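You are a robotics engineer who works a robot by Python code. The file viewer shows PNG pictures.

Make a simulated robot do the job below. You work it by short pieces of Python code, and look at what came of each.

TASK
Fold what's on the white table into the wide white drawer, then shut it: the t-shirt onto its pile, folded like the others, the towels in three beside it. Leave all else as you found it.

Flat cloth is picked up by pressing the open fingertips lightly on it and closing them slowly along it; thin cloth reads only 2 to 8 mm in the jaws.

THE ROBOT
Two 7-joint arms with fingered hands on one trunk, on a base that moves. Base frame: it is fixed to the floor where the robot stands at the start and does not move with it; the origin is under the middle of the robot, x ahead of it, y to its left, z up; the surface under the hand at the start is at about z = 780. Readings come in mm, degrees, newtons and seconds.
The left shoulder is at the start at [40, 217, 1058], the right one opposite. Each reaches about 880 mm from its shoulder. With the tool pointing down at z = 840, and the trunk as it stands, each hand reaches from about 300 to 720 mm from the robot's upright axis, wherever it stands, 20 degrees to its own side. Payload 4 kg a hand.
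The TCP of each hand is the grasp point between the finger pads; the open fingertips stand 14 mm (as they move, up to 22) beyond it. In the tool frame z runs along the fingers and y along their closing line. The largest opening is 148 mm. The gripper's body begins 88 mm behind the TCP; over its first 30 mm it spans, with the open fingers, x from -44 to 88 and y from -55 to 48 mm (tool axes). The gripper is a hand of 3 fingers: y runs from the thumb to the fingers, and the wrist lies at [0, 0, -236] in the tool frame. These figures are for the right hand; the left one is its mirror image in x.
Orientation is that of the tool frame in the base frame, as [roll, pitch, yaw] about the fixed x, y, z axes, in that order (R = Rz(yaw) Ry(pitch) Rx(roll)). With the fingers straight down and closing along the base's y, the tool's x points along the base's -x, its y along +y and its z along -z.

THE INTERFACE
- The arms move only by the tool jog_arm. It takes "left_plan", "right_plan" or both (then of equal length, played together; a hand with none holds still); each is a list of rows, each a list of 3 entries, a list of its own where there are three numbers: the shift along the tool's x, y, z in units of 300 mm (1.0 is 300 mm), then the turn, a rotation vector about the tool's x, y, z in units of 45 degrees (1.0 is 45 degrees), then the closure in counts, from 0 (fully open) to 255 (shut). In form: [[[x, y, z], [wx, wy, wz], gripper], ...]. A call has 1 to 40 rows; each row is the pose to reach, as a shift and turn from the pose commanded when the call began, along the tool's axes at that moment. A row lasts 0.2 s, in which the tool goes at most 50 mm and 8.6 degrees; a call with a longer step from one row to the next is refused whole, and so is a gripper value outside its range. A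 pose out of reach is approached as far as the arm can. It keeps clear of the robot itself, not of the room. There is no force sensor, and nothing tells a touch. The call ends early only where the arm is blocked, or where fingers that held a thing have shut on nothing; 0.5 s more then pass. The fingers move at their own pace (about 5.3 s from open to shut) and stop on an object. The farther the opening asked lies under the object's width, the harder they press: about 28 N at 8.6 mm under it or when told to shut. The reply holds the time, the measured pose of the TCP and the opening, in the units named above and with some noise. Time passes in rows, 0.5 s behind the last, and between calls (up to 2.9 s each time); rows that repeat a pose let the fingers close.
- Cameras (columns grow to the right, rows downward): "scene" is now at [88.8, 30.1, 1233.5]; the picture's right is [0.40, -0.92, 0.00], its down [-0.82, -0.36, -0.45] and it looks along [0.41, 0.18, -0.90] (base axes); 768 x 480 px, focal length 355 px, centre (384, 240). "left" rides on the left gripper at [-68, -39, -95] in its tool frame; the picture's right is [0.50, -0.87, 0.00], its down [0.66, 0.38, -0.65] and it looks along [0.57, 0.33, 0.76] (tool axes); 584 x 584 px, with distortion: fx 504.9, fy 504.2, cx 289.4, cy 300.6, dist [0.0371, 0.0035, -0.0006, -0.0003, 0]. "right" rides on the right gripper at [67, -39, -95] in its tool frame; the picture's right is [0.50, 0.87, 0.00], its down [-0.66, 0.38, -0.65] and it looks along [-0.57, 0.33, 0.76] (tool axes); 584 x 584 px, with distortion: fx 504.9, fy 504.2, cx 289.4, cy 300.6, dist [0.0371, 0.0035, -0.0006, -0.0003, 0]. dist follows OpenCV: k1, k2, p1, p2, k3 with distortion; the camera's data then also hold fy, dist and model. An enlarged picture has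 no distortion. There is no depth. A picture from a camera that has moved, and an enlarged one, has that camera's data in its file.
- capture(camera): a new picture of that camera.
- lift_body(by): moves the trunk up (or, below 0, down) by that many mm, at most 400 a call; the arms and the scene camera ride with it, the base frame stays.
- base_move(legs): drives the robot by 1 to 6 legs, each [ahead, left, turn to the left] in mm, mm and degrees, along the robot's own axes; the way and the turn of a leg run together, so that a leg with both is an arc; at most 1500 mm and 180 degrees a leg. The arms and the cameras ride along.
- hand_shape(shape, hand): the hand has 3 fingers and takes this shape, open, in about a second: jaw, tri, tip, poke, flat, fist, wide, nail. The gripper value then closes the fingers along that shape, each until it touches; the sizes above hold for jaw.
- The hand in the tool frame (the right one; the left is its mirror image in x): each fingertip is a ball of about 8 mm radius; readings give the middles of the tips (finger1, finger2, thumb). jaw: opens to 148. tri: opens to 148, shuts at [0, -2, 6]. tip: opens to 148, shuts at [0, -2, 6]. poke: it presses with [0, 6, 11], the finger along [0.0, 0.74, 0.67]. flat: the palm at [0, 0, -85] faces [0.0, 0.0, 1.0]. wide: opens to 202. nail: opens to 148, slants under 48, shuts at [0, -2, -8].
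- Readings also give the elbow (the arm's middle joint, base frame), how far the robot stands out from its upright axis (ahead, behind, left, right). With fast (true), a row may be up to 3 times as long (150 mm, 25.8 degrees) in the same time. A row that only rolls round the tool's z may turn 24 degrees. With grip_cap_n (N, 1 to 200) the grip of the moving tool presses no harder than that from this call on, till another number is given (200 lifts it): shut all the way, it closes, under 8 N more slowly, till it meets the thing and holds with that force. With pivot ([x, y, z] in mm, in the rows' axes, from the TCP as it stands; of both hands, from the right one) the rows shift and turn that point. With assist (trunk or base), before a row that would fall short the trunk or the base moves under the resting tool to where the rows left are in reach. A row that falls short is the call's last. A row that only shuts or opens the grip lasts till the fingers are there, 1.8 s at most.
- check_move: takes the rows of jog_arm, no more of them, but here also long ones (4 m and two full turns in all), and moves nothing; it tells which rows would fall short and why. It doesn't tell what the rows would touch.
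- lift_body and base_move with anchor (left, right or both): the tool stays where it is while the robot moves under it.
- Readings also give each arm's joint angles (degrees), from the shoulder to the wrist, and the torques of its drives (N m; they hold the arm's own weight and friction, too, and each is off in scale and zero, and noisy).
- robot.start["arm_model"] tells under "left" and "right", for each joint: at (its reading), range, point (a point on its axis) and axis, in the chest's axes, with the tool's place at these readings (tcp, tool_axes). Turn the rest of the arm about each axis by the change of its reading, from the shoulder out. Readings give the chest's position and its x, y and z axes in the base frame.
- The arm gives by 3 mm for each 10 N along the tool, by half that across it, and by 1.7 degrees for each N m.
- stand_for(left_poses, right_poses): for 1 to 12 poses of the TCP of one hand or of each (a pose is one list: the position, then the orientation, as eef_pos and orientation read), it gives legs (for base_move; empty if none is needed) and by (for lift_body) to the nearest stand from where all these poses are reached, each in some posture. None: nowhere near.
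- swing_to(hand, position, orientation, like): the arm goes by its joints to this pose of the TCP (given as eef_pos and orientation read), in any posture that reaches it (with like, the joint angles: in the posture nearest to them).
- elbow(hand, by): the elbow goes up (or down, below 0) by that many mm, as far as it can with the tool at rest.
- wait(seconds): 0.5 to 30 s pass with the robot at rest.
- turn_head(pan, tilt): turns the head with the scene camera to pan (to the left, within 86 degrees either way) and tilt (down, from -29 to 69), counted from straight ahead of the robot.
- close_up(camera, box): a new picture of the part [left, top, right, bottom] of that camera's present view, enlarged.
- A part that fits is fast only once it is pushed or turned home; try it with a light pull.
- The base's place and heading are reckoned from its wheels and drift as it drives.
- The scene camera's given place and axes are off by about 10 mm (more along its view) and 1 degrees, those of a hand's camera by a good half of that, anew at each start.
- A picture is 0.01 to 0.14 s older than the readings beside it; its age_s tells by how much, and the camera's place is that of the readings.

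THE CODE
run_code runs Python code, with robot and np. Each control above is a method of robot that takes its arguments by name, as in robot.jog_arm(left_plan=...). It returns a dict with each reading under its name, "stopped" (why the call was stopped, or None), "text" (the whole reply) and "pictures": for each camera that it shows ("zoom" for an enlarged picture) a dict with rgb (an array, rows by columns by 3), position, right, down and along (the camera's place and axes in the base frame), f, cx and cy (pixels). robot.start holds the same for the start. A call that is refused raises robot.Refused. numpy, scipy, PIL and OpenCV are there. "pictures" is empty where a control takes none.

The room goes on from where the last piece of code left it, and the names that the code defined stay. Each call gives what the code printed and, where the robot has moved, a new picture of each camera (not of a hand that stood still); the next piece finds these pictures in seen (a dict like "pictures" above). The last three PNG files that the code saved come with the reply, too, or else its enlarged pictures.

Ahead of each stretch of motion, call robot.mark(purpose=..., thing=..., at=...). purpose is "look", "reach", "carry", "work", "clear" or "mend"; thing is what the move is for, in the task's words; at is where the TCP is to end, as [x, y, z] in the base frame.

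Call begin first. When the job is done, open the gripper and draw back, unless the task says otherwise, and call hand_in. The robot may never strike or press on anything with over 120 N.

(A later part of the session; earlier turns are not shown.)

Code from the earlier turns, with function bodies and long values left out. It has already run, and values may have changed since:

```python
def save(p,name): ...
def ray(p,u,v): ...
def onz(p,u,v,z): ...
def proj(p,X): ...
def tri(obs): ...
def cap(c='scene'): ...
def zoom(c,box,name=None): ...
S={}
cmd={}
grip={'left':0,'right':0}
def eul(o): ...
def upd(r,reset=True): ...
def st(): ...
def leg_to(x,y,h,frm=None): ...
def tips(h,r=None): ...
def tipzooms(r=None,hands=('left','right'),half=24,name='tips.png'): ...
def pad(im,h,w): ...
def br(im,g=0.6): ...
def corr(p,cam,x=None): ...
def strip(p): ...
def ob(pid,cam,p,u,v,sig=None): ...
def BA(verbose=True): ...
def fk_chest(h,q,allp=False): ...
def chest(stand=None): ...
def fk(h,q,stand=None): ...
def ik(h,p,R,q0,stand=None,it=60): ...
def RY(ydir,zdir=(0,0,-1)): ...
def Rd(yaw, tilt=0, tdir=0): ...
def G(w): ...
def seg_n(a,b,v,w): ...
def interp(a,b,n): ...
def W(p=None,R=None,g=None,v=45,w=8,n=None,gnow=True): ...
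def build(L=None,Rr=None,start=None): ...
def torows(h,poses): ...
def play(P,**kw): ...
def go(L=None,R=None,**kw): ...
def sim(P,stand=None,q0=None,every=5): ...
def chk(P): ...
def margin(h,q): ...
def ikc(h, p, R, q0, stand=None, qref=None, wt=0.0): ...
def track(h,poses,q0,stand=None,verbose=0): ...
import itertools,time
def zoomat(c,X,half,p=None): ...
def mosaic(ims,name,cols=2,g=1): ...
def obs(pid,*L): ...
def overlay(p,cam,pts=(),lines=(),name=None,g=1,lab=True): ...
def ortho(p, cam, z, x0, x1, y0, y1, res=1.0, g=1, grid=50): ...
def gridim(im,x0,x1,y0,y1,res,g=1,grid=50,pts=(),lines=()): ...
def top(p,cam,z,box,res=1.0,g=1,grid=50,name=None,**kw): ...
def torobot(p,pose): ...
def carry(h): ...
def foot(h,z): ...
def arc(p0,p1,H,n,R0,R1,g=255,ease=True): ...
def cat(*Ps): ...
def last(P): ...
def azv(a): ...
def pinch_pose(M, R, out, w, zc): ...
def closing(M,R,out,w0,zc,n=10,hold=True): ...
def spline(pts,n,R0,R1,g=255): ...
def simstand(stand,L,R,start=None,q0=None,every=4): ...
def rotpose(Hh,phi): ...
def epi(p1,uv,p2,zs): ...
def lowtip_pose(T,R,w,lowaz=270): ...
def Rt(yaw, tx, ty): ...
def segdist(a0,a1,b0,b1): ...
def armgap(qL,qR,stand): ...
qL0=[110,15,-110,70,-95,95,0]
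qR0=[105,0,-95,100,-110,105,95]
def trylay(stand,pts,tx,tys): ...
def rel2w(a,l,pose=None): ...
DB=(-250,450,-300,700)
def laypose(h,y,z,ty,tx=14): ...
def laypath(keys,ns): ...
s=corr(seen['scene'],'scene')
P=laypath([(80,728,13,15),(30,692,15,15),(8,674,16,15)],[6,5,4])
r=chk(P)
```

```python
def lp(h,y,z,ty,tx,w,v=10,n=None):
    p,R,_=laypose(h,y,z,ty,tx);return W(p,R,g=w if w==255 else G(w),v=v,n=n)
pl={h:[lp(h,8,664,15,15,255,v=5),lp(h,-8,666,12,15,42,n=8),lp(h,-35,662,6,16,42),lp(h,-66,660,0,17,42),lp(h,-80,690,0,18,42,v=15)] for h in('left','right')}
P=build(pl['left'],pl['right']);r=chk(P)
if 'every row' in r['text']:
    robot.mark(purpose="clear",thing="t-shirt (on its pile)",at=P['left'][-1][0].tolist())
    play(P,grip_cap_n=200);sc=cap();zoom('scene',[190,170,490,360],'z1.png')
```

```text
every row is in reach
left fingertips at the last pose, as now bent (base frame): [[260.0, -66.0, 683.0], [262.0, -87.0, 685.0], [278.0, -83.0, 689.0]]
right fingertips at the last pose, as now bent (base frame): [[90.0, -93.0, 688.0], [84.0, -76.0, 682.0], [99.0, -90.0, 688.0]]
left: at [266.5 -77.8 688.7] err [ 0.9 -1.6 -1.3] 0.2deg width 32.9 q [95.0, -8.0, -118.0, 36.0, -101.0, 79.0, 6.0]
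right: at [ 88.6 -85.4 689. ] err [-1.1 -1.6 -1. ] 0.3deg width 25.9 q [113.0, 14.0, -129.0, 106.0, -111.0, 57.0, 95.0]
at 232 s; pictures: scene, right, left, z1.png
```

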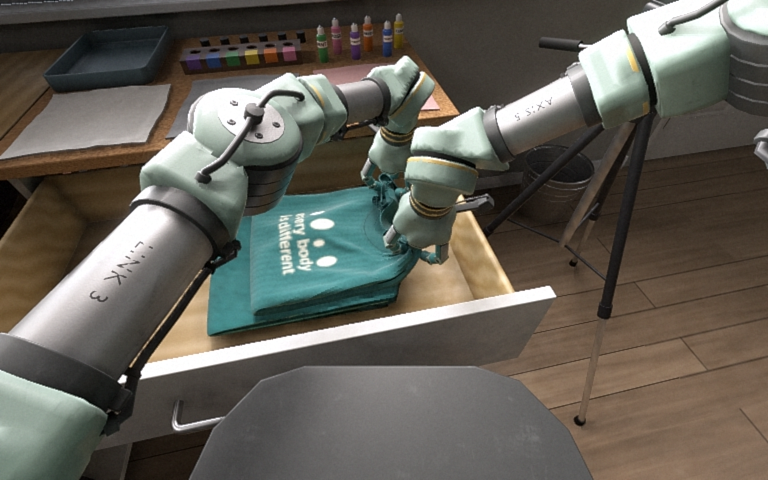

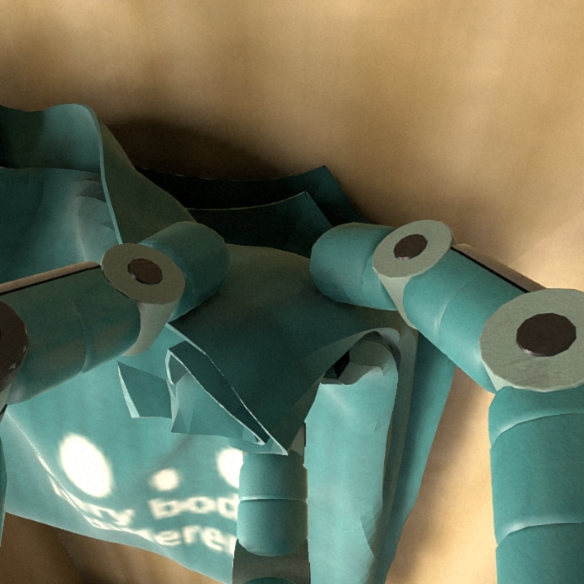

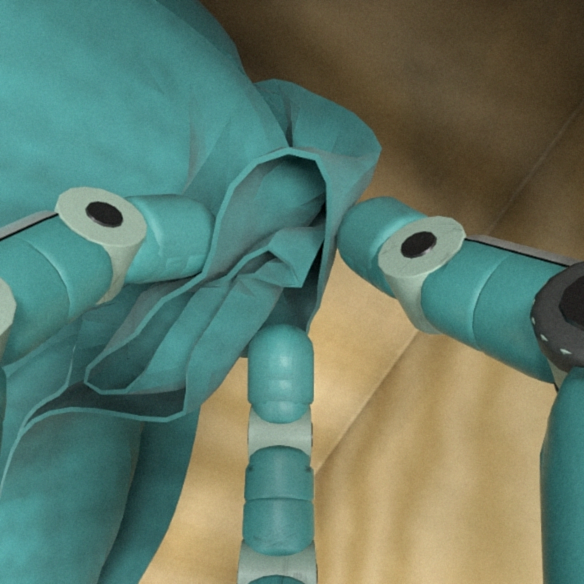

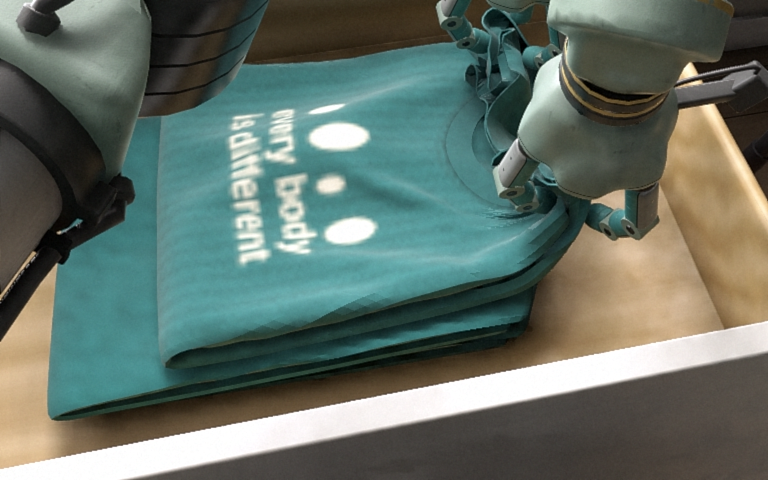

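```python
print(tips('left'),tips('right'))
robot.mark(purpose="mend",thing="t-shirt (free the fingers)",at=[250,-90,800])
pL=cmd['left'][0].copy();pR=cmd['right'][0].copy()
go([W(pL+[0,-22,4],Rt(152,18,-10),g=G(76),n=14),W(pL+[-4,-28,45],v=12),W(pL+[-30,20,130],Rt(152,12,0),v=30)],
   [W(pR+[0,-22,4],Rt(152,18,-10),g=G(76),n=14),W(pR+[-4,-28,45],v=12),W(pR+[-50,-60,130],Rt(152,12,0),v=30)])
sc=cap();PB=(-100,400,-200,400);mosaic([top(sc,'scene',645,PB,res=0.9),zoom('scene',[190,170,490,360])],'t.png')
```

```text
[[267.2 -52.8 682.4]
 [249.7 -90.1 678.3]
 [288.2 -89.3 689.8]] [[ 74.  -95.1 679.7]
 [ 89.5 -65.3 683.7]
 [107.7 -95.3 688.6]]
left: at [236.2 -58.1 819.6] err [ 0.6 -1.9 -0.4] 0.3deg width 75.8 q [109.0, -4.0, -116.0, 43.0, -96.0, 95.0, -3.0]
right: at [  39.  -145.2  818.9] err [-0.7 -1.4 -1.1] 0.3deg width 75.5 q [128.0, 27.0, -123.0, 111.0, -94.0, 73.0, 70.0]
cell 768 667
at 237 s; pictures: scene, right, left, t.png
```

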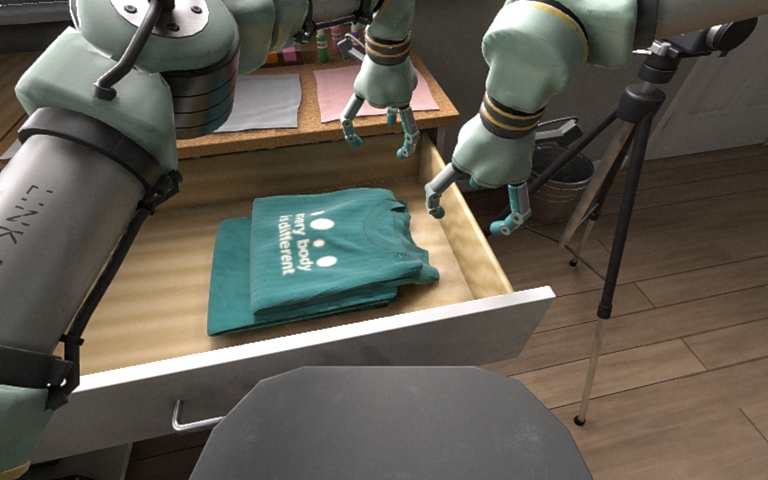

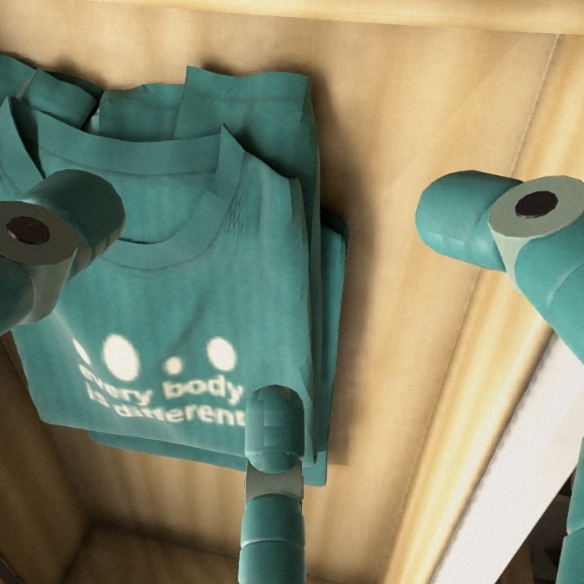

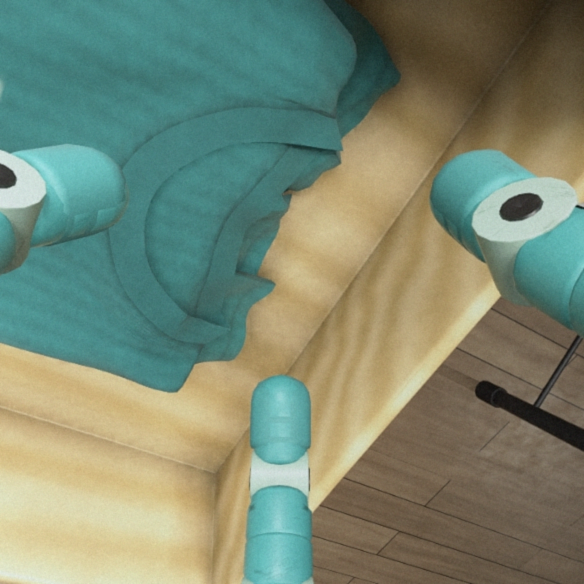

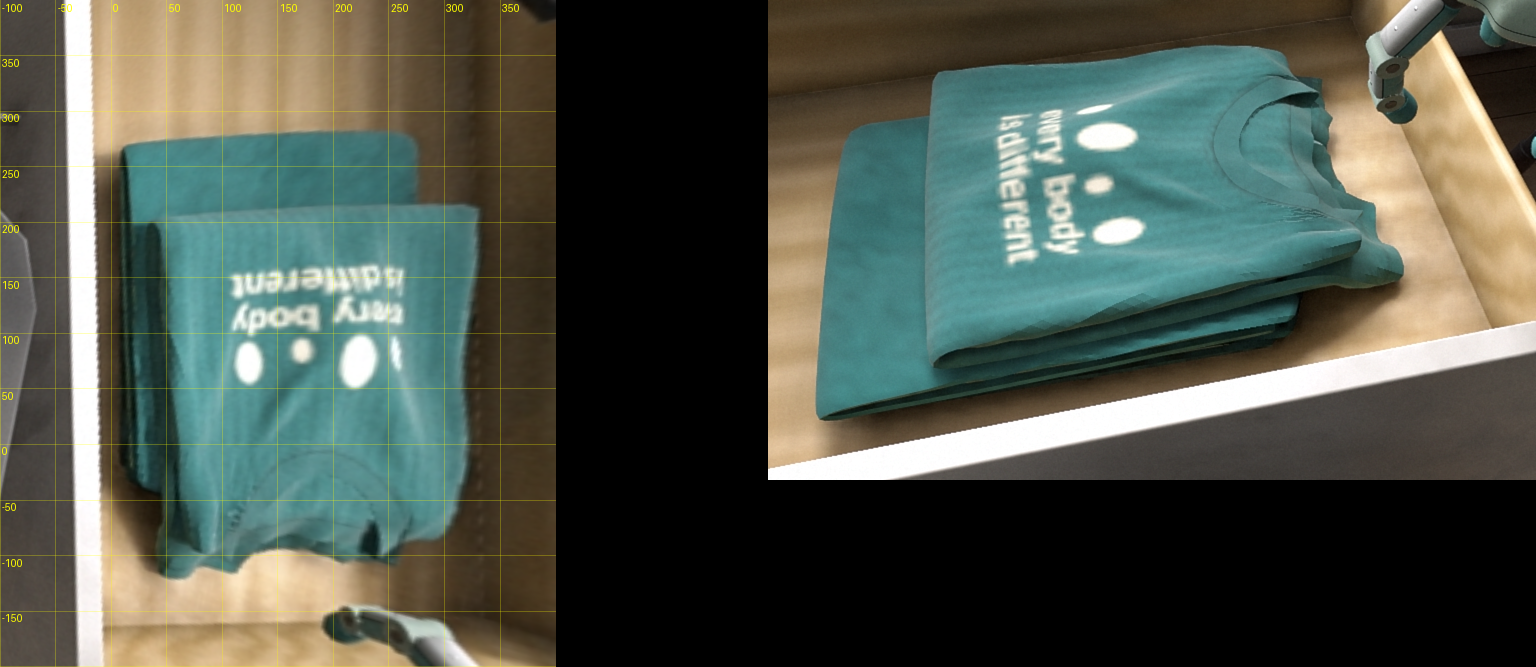

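```python
sc16=seen['scene'];R16=seen['right']
za=zoom('right',[10,300,200,490]);zb=zoom('right',[230,390,360,520]);zc=zoom('scene',[195,180,315,255]);zd=zoom('scene',[195,275,315,350])
mosaic([za,zb,zc,zd],'m.png',g=0.8)
```

```text
cell 768 584
at 237 s; pictures: m.png
```

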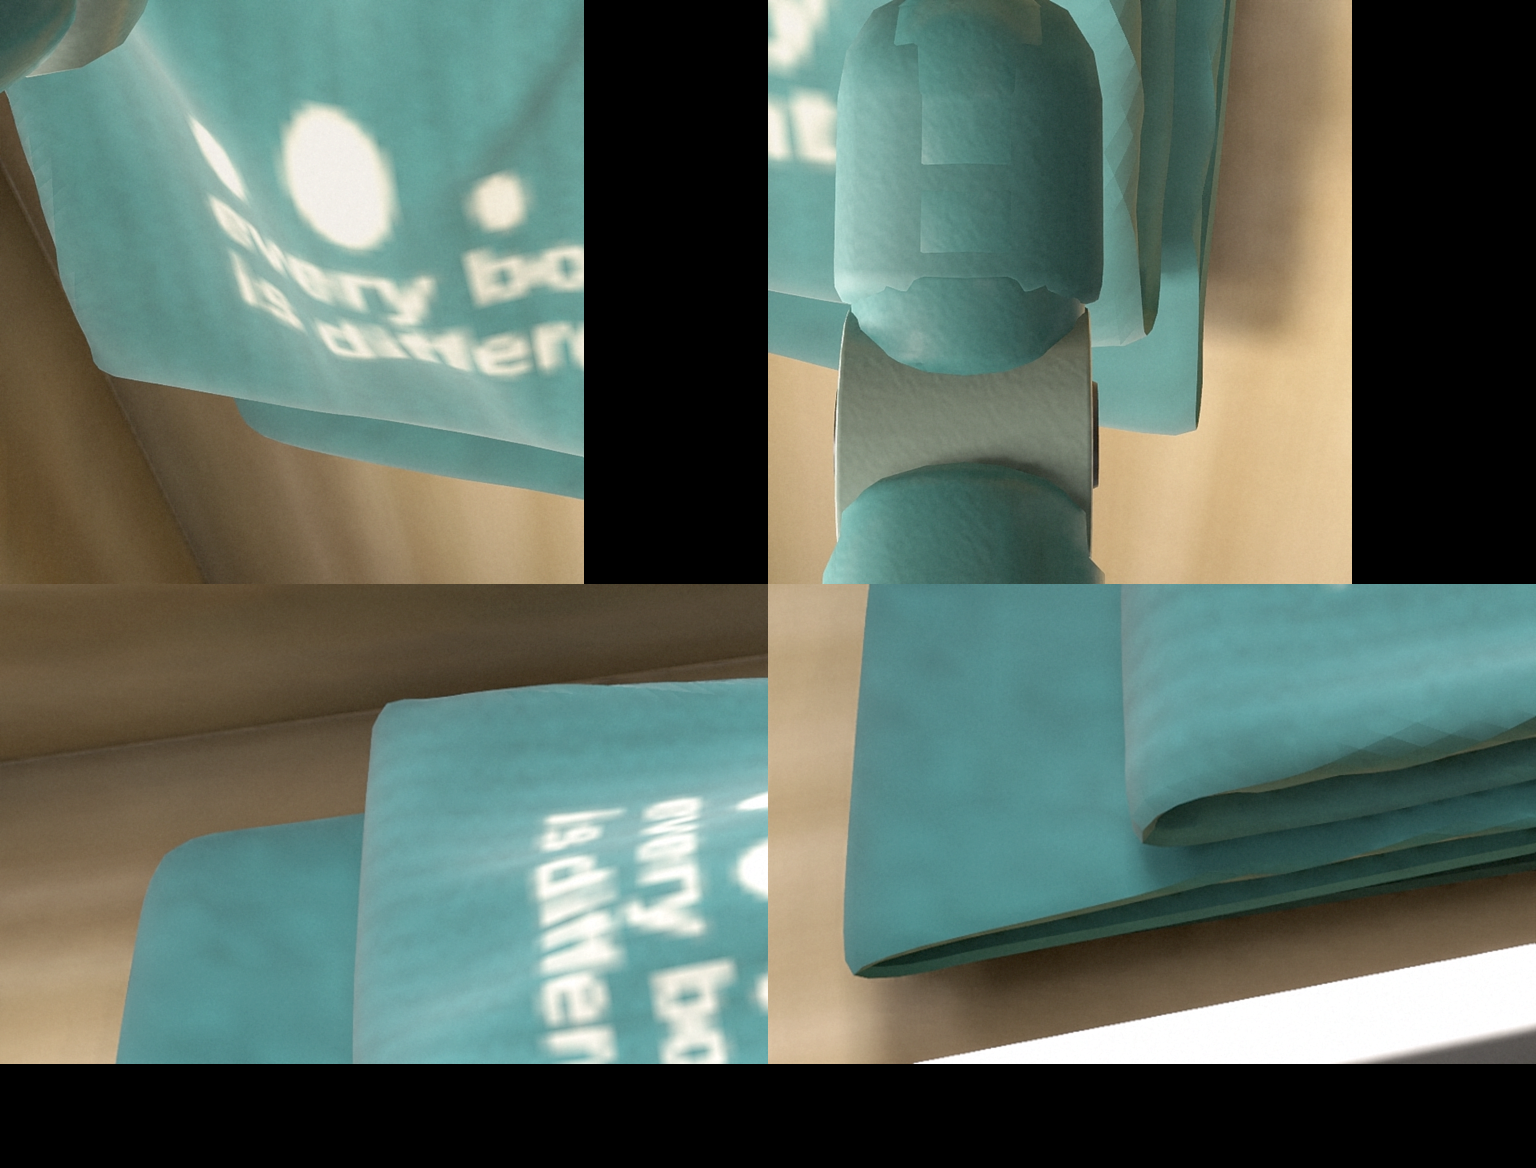

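```python
A_=corr(za,'right');B_=corr(zb,'right');C_=corr(zc,'scene');D_=corr(zd,'scene');s=corr(sc16,'scene');r_=corr(R16,'right')
print('far corner',tri([(A_,102,368),(C_,385,706-584)]))
print('near corner',tri([(B_,1148-768,335),(D_,1143-768,838-584)]))
print('pile near',tri([(B_,1196-768,430),(D_,856-768,975-584)]),'pile far',tri([(A_,248,425),(C_,168,852-584)]))
print('s of is',tri([(A_,283,308),(C_,570,852-584)]),'o',tri([(A_,555,280),(C_,688,1010-584)]))
print('oval',tri([(r_,120,358),(s,322,224)]),tri([(r_,173,365),(s,319,243)]),tri([(r_,221,354),(s,326,262)]))
print('hem corner',tri([(r_,308,75),(s,438,277)]),'neck',tri([(r_,224,124),(s,422,252)]))
```

```text
far corner (array([308.7, 206.8, 658.7]), [0.2, 0.2])
near corner (array([ 33.9, 199.3, 646.3]), [0.5, 0.5])
pile near (array([ 21.9, 276.2, 622.3]), [0.5, 0.5]) pile far (array([295. , 287.2, 621.6]), [1.0, 1.0])
s of is (array([229. , 147.2, 659.6]), [1.6, 1.6]) o (array([146.5, 111.6, 661.3]), [4.6, 4.6])
oval (array([195.3,  72.8, 669.3]), [0.5, 0.5]) (array([157.3,  82.6, 658.2]), [0.7, 0.7]) (array([121. ,  74.3, 644.2]), [0.5, 0.5])
hem corner (array([  72.8, -131.6,  604.3]), [3.4, 3.4]) neck (array([ 115.4, -109. ,  633.2]), [3.4, 3.4])
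at 237 s; pictures: none, as the robot has not moved
```

```python
Rv=Rd(152);pf=np.array([171,194,648.])
robot.mark(purpose="mend",thing="t-shirt (centre it on its pile)",at=[158,268,654])
go([W([190,120,740],Rv,g=G(42),v=40),W(pf+[0,0,40],v=25),W(pf,v=10)])
Lb=cap('left');print(tips('left'))
go([W(g=255,n=9,gnow=False),W(n=3)],grip_cap_n=10);Lc=cap('left');print(S['left_fingertips'])
mosaic([Lb,Lc],'m.png')
```

```text
left: at [170.8 193.3 648.9] err [-0.2 -0.7  0.9] 0.2deg width 41.1 q [100.0, 35.0, -120.0, 86.0, -102.0, 79.0, 7.0]
[[169.6 221.7 642.7]
 [146.5 177.8 642.9]
 [195.8 180.  643.5]]
left: at [171.4 193.1 647.9] err [ 0.4 -0.9 -0.1] 0.3deg width 14.1 q [100.0, 35.0, -120.0, 86.0, -102.0, 79.0, 7.0]
[[-8.9, 5.5, 3.0], [6.5, 3.4, 2.0], [0.3, -8.6, 2.9]]
cell 584 584
at 244 s; pictures: scene, left, m.png
```

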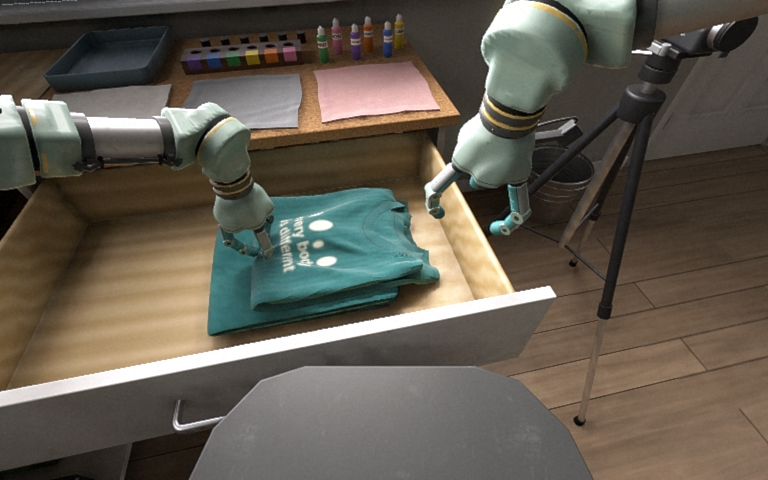

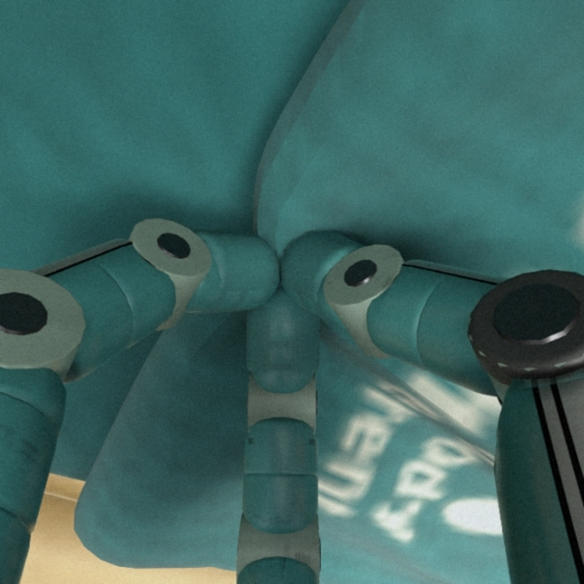

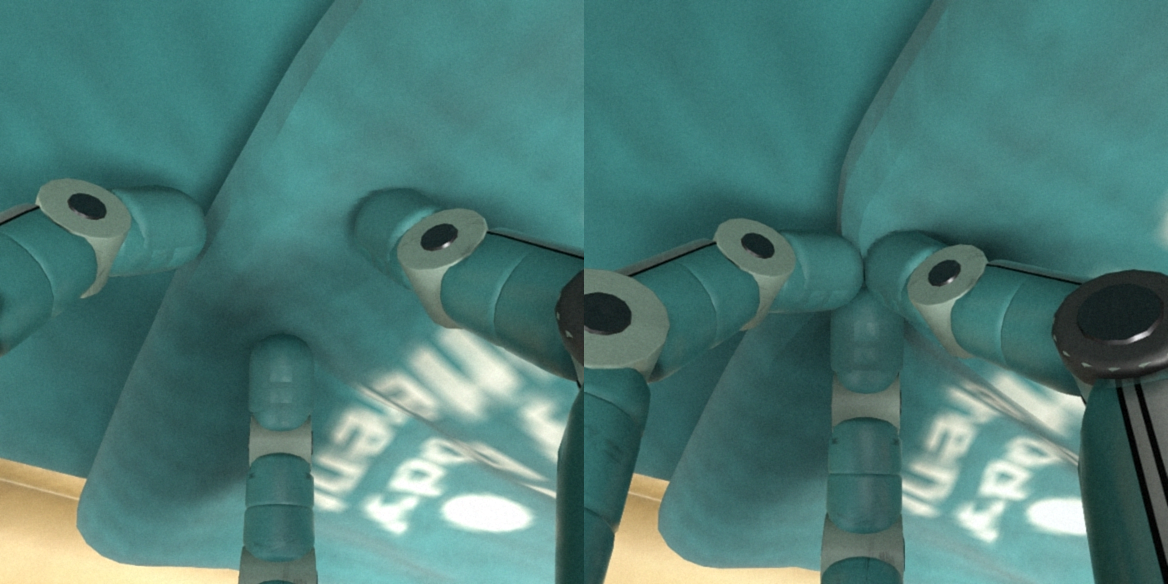

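```python
Rb=cap('right')
go([W(pf+[-4,22,0],v=5)])
sc=cap();Rc=cap('right')
mosaic([top(sc16,'scene',645,PB,res=1.0),top(sc,'scene',645,PB,res=1.0),Rb,Rc],'t.png')
```

```text
left: at [167.6 214.3 647.5] err [ 0.6 -1.7 -0.5] 0.2deg width 13.3 q [101.0, 38.0, -121.0, 88.0, -102.0, 78.0, 6.0]
cell 584 600
at 246 s; pictures: scene, left, t.png
```

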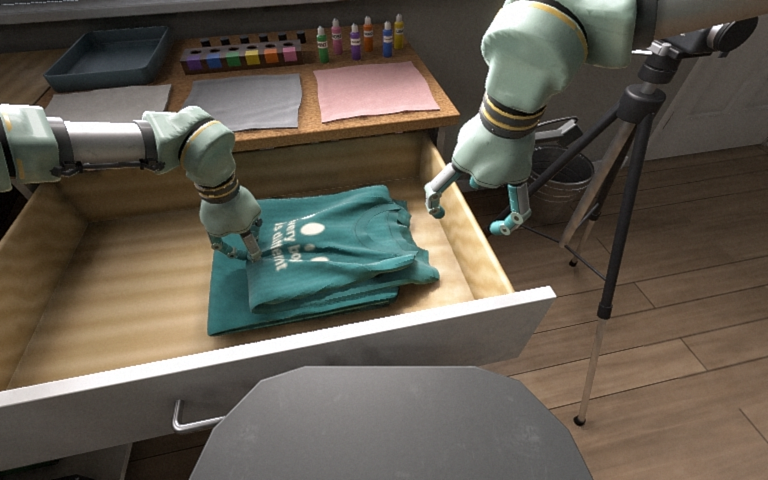

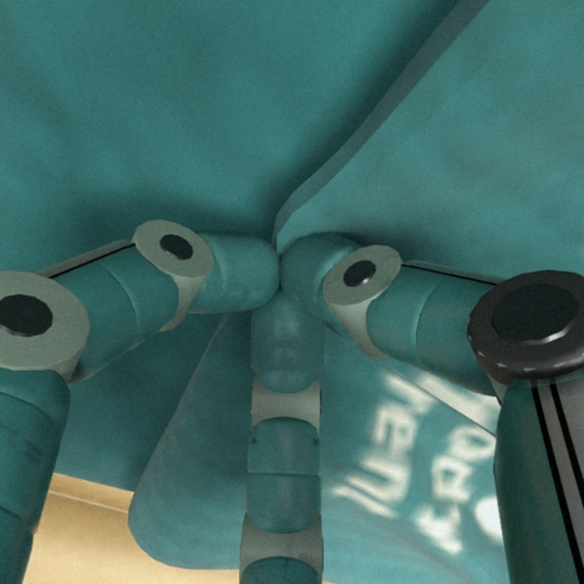

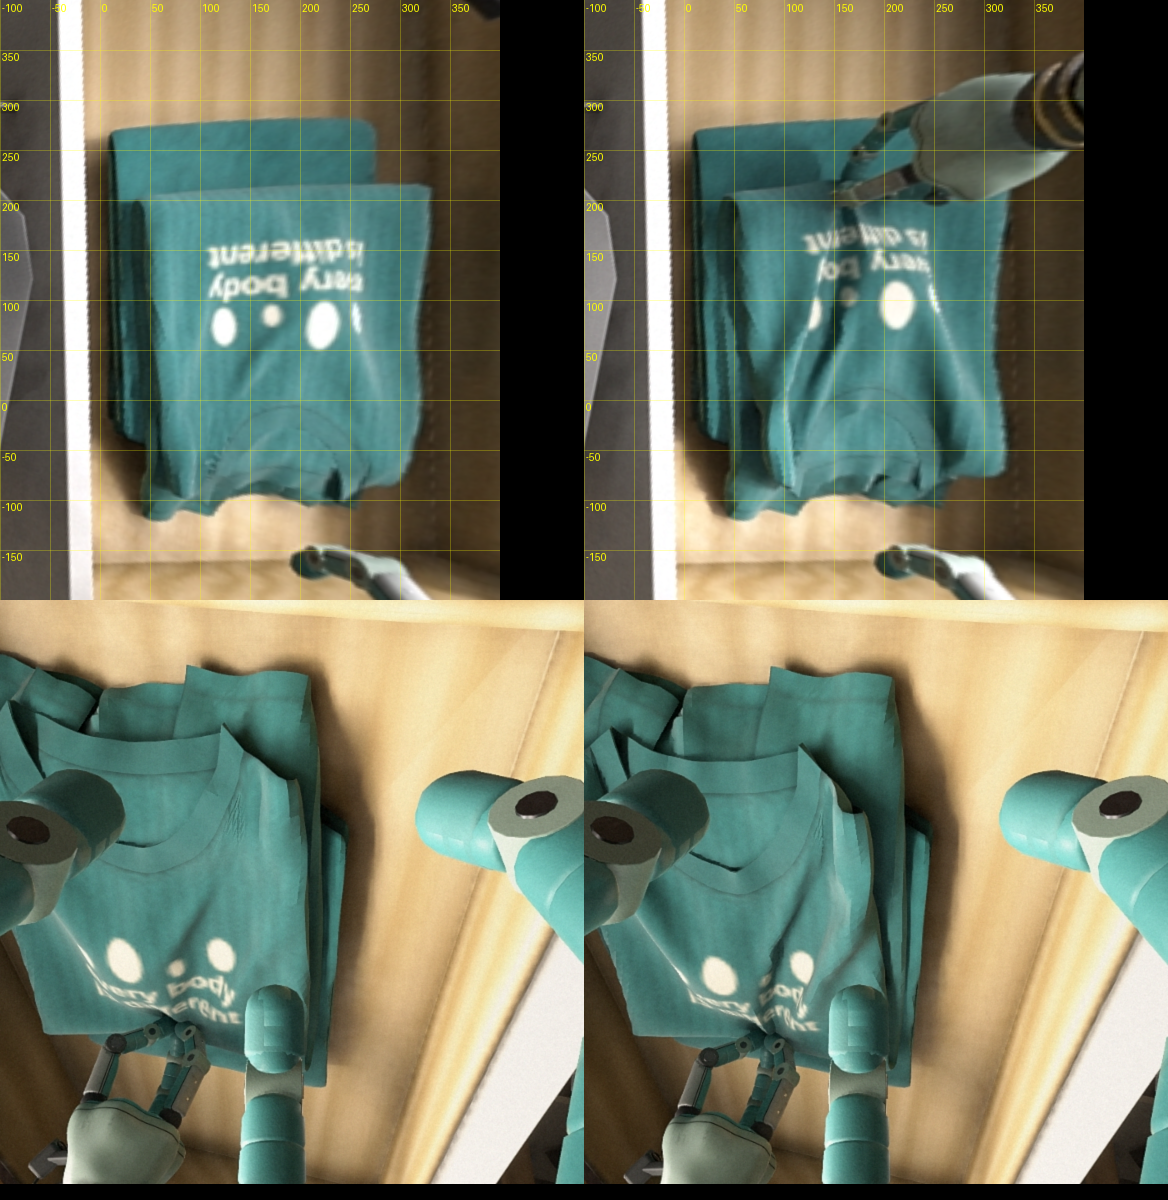

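```python
robot.mark(purpose="mend",thing="t-shirt (centre it on its pile)",at=[171,125,700])
go([W(pf+[0,-6,0],v=6),W(pf+[0,-6,0],g=G(44),n=10),W(pf+[0,-10,25],g=G(100),v=10),W([171,130,715],Rd(92),g=0,v=25,n=12)],grip_cap_n=200)
upd(robot.hand_shape(shape='wide',hand='left'));grip['left']=0
print(S['left_fingertips'],S['left_width'],tips('left'))
sc17=cap();R17=cap('right')
mosaic([top(sc17,'scene',645,PB,res=1.0),R17],'t.png')
```

```text
left: at [171.3 128.3 714.3] err [ 0.3 -1.7 -0.7] 0.4deg width 147.6 q [107.0, 27.0, -119.0, 83.0, -96.0, 85.0, -52.0]
[[-95.3, 54.2, -10.8], [95.1, 53.8, -10.6], [0.3, -109.3, -13.6]] 202.0 [[264.8 185.8 724.9]
 [ 74.5 178.8 725. ]
 [174.9  19.1 726.7]]
cell 584 600
at 254 s; pictures: scene, left, t.png
```

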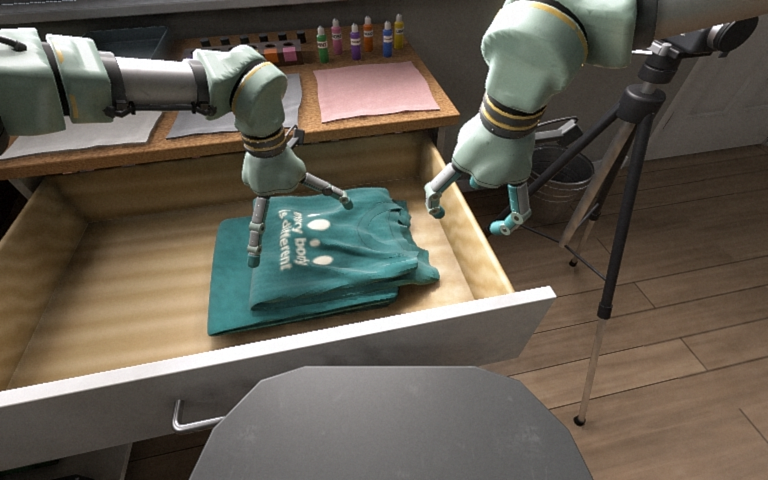

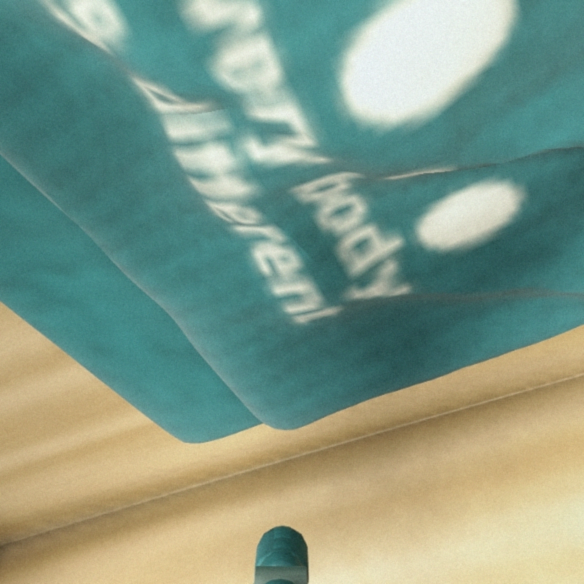

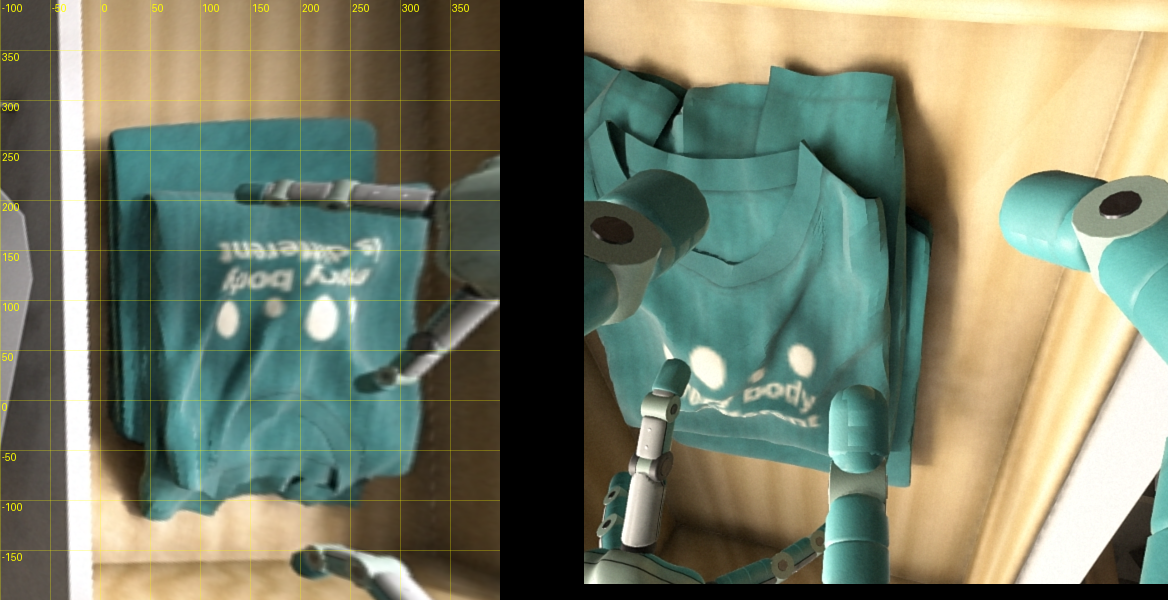

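```python
z=634;go([W([171,122,660],v=20),W([171,122,z],v=8)])
while S['left_eef_pos'][2]-z<2.2 and z>618:
    z-=4;go([W([171,122,z],v=5)])
print(z,tips('left'),S['left_fingertips'])
Rb=cap('right');sca=cap()
go([W([167,142,z],v=5)])
sc=cap();Rc=cap('right')
mosaic([top(sca,'scene',640,PB,res=1.0),top(sc,'scene',640,PB,res=1.0),Rb,Rc],'t.png')
```

```text
left: at [171.1 121.8 635.4] err [ 0.1 -0.2  1.4] 0.0deg width 202.0 q [98.0, 25.0, -120.0, 81.0, -100.0, 78.0, -48.0]
left: at [171.7 121.3 632.8] err [ 0.7 -0.7  2.8] 0.4deg width 199.8 q [98.0, 25.0, -120.0, 81.0, -100.0, 77.0, -47.0]
630 [[265.  179.7 645.8]
 [ 74.9 172.8 644.8]
 [176.   13.8 646. ]] [[-95.3, 55.2, -12.1], [94.9, 54.9, -12.1], [-0.6, -107.5, -13.9]]
left: at [168.7 139.  632.9] err [ 1.7 -3.   2.9] 0.5deg width 200.2 q [98.0, 28.0, -120.0, 83.0, -101.0, 77.0, -48.0]
cell 584 600
at 258 s; pictures: scene, left, t.png
```

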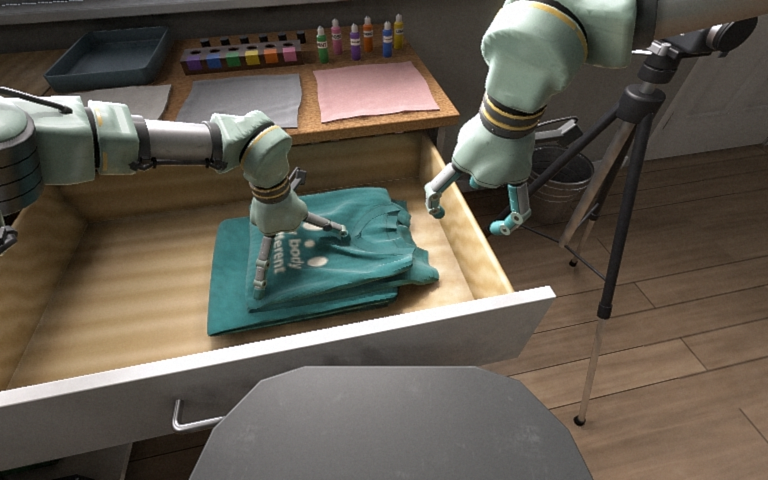

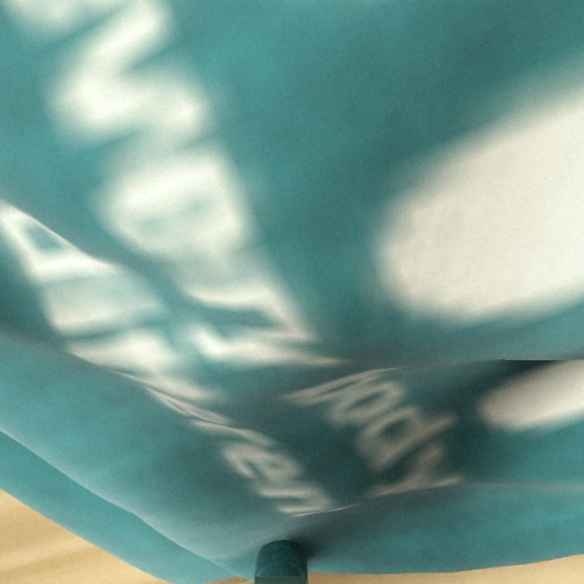

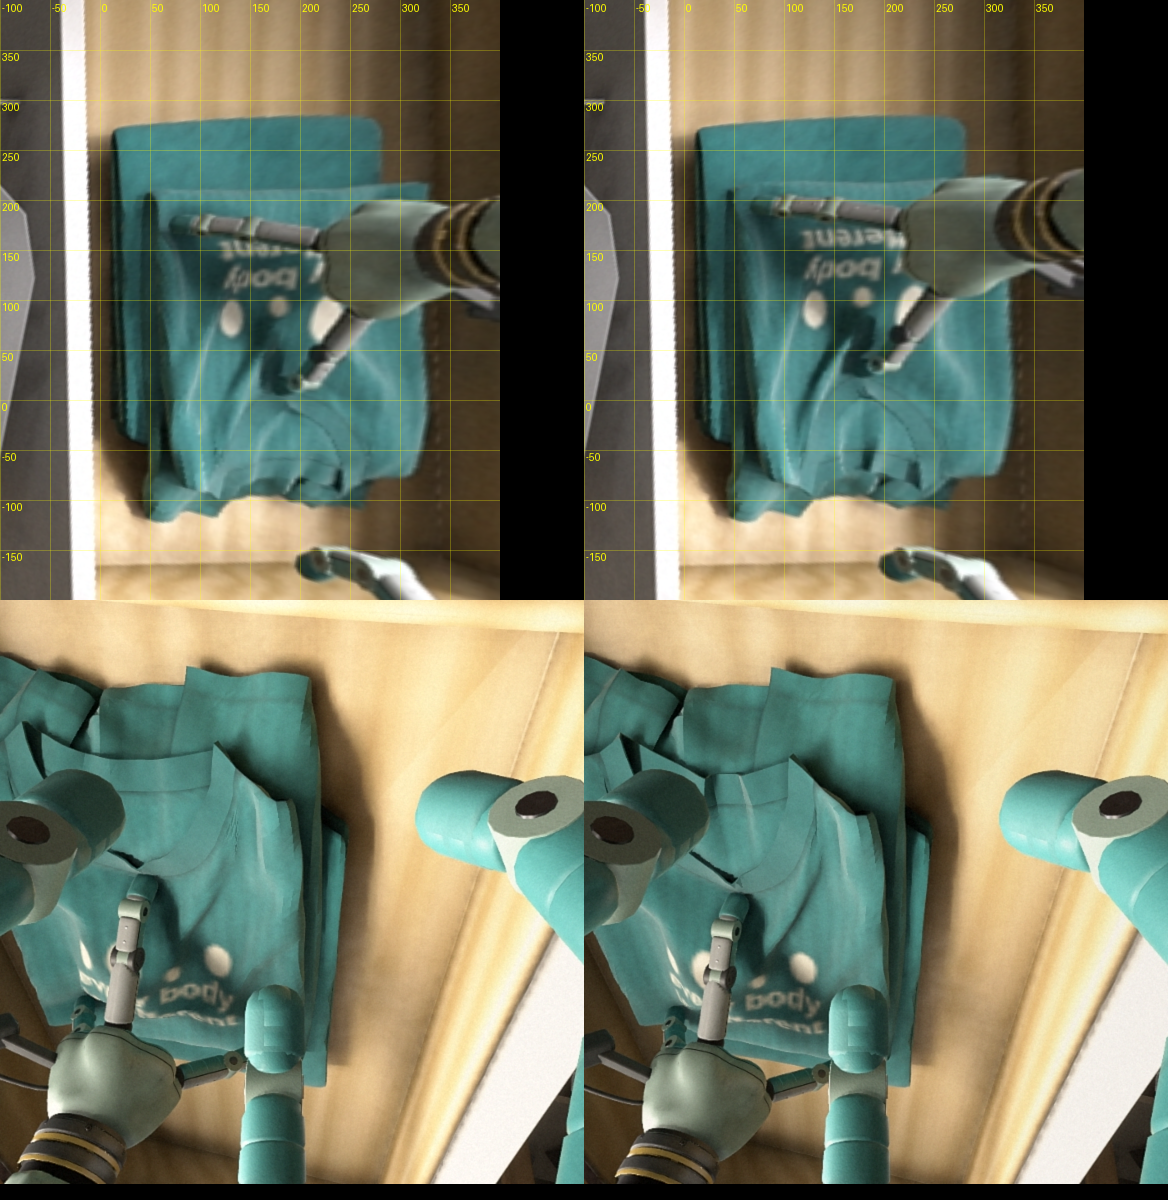

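```python
go([W([170,108,z],v=7),W([170,108,660],v=12),W([175,150,735],Rd(120),v=30)])
sc18=cap();R18=cap('right');t1=top(sc18,'scene',650,PB,res=1.0)
upd(robot.hand_shape(shape='jaw',hand='left'));grip['left']=0
stand=(-418,235,-11,945)
for h,xx,q0 in(('left',258,S['left_joint angles']),('right',75,S['right_joint angles'])):
    ps=[(np.array([xx-d,y,zz]),Rt(152,tx,ty)) for d,y,zz,tx,ty in((0,185,700,0,0),(0,185,648,0,0),(5,260,675,5,0),(12,335,665,8,5))]
    w,m,Q=track(h,ps,q0,stand);print(h,w,m,[np.round(q).astype(int).tolist() for q in Q]);globals()['Q_'+h]=Q
print([round(armgap(a,b,stand)) for a,b in zip(Q_left,Q_right)])
mosaic([t1,R18],'t.png')
```

```text
left: at [174.7 150.1 735.6] err [-0.3  0.1  0.6] 0.3deg width 199.8 q [109.0, 30.0, -118.0, 84.0, -97.0, 88.0, -27.0]
left 7 11 [[92, -8, -121, 13, -91, 103, -31], [89, -7, -127, 16, -82, 94, -26], [97, 15, -117, 55, -98, 84, -4], [97, 25, -115, 69, -110, 85, 1]]
right 0 11 [[104, 2, -114, 83, -95, 82, 68], [96, 2, -112, 82, -104, 82, 70], [96, -6, -106, 81, -111, 88, 77], [90, -12, -100, 77, -120, 88, 82]]
[75, 83, 124, 134]
cell 584 600
at 262 s; pictures: scene, left, t.png
```

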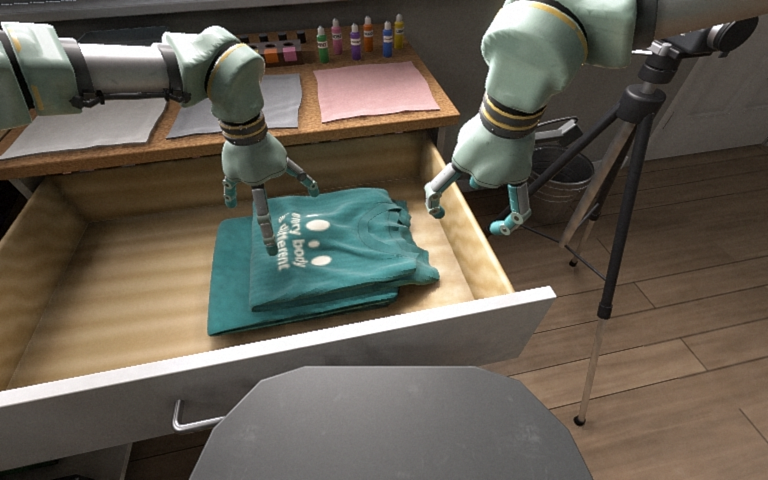

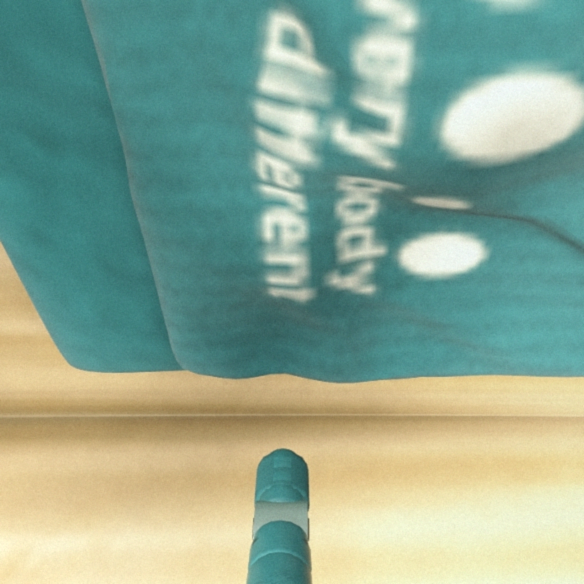

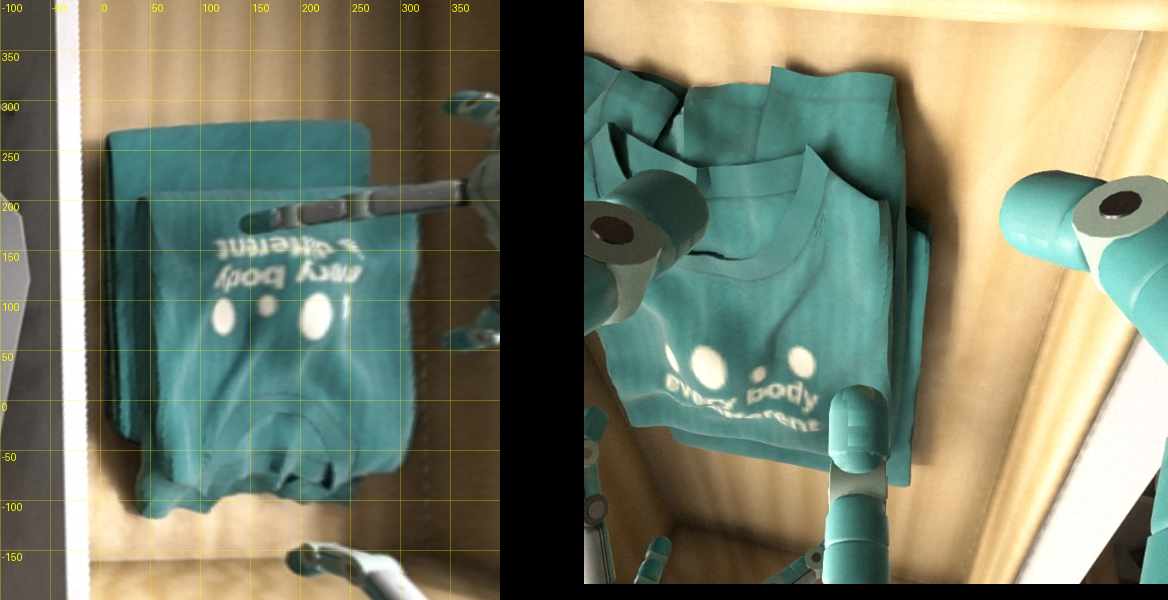

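```python
res=[]
for Y,hd,z,(txl,tyl,txr,tyr) in itertools.product((150,200,250),(-12,-20),(930,1000),((6,-6,0,3),(10,-6,0,6),(6,-10,-5,6),(12,0,5,0))):
    stand=(-420,Y,hd,z);o={}
    for h,xx,q0,tx,ty in(('left',262,qL0,txl,tyl),('right',70,qR0,txr,tyr)):
        ps=[(np.array([xx-d,y,zz]),Rt(152,tx+a,ty+b)) for d,y,zz,a,b in((0,190,690,0,0),(0,190,650,0,0),(12,335,665,4,8))]
        o[h]=track(h,ps,q0,stand)
    g=[round(armgap(a,b,stand)) for a,b in zip(o['left'][2],o['right'][2])]
    if max(o['left'][0],o['right'][0])<3: res.append((min(g),o['left'][1],o['right'][1],stand,(txl,tyl,txr,tyr),g))
for r_ in sorted(res,reverse=True)[:20]:print(r_)
```

```text
(154, 34, 6, (-420, 250, -20, 930), (6, -10, -5, 6), [154, 154, 156])
(153, 34, 5, (-420, 250, -20, 1000), (6, -10, -5, 6), [154, 153, 156])
(151, 33, 8, (-420, 250, -20, 930), (10, -6, 0, 6), [151, 151, 152])
(151, 33, 6, (-420, 250, -20, 930), (6, -6, 0, 3), [151, 151, 156])
(150, 33, 7, (-420, 250, -20, 1000), (10, -6, 0, 6), [151, 150, 152])
(150, 33, 5, (-420, 250, -20, 1000), (6, -6, 0, 3), [151, 150, 156])
(146, 34, 8, (-420, 200, -12, 930), (6, -10, -5, 6), [146, 146, 148])
(145, 32, 16, (-420, 250, -12, 930), (6, -10, -5, 6), [145, 145, 152])
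(144, 34, 7, (-420, 200, -12, 1000), (6, -10, -5, 6), [145, 144, 149])
(142, 33, 10, (-420, 200, -12, 930), (10, -6, 0, 6), [142, 143, 144])
(142, 32, 17, (-420, 250, -12, 930), (10, -6, 0, 6), [142, 142, 148])
(142, 30, 15, (-420, 250, -12, 1000), (6, -10, -5, 6), [144, 142, 152])
(141, 33, 9, (-420, 200, -12, 1000), (10, -6, 0, 6), [142, 141, 145])
(140, 33, 0, (-420, 150, -12, 1000), (10, -6, 0, 6), [141, 140, 141])
(139, 33, 1, (-420, 150, -12, 930), (10, -6, 0, 6), [141, 141, 139])
(139, 30, 17, (-420, 250, -12, 1000), (10, -6, 0, 6), [141, 139, 149])
(138, 33, 8, (-420, 200, -12, 930), (6, -6, 0, 3), [138, 138, 144])
(136, 33, 7, (-420, 200, -12, 1000), (6, -6, 0, 3), [138, 136, 145])
(135, 29, 16, (-420, 250, -12, 930), (6, -6, 0, 3), [136, 135, 149])
(134, 32, 6, (-420, 250, -20, 930), (12, 0, 5, 0), [134, 135, 141])
at 262 s; pictures: none, as the robot has not moved
```

```python
robot.mark(purpose="mend",thing="t-shirt (centre it on its pile)",at=[262,190,650])
upd(robot.base_move(legs=[leg_to(-420,235,-13)]));st()
sc19=cap();mosaic([top(sc19,'scene',650,PB,res=0.9),top(sc19,'scene',624,PB,res=0.9)],'t.png')
```

```text
t 263.8 | left_eef_pos [171.4, 312.4, 735.1] | left_orientation [-179.7, -0.1, -151.4] | left_width 148.0
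left_joint angles [108.6, 30.5, -118.0, 84.1, -97.4, 87.7, -27.3] | left_elbow [6.0, 532.0, 1041.0]
right_eef_pos [28.0, 21.2, 819.5] | right_orientation [-169.2, 5.6, -118.8] | right_width 75.5
right_joint angles [127.9, 27.1, -122.7, 111.4, -93.9, 72.7, 70.5] | right_elbow [-195.0, -181.0, 1144.0]
robot x, y, heading [-421.4, 242.4, -12.5]
trunk travel left (down, up) [-120.0, 385.0]
head pan, tilt [0.1, 47.9]
cell 556 667
at 264 s; pictures: scene, right, left, t.png
```

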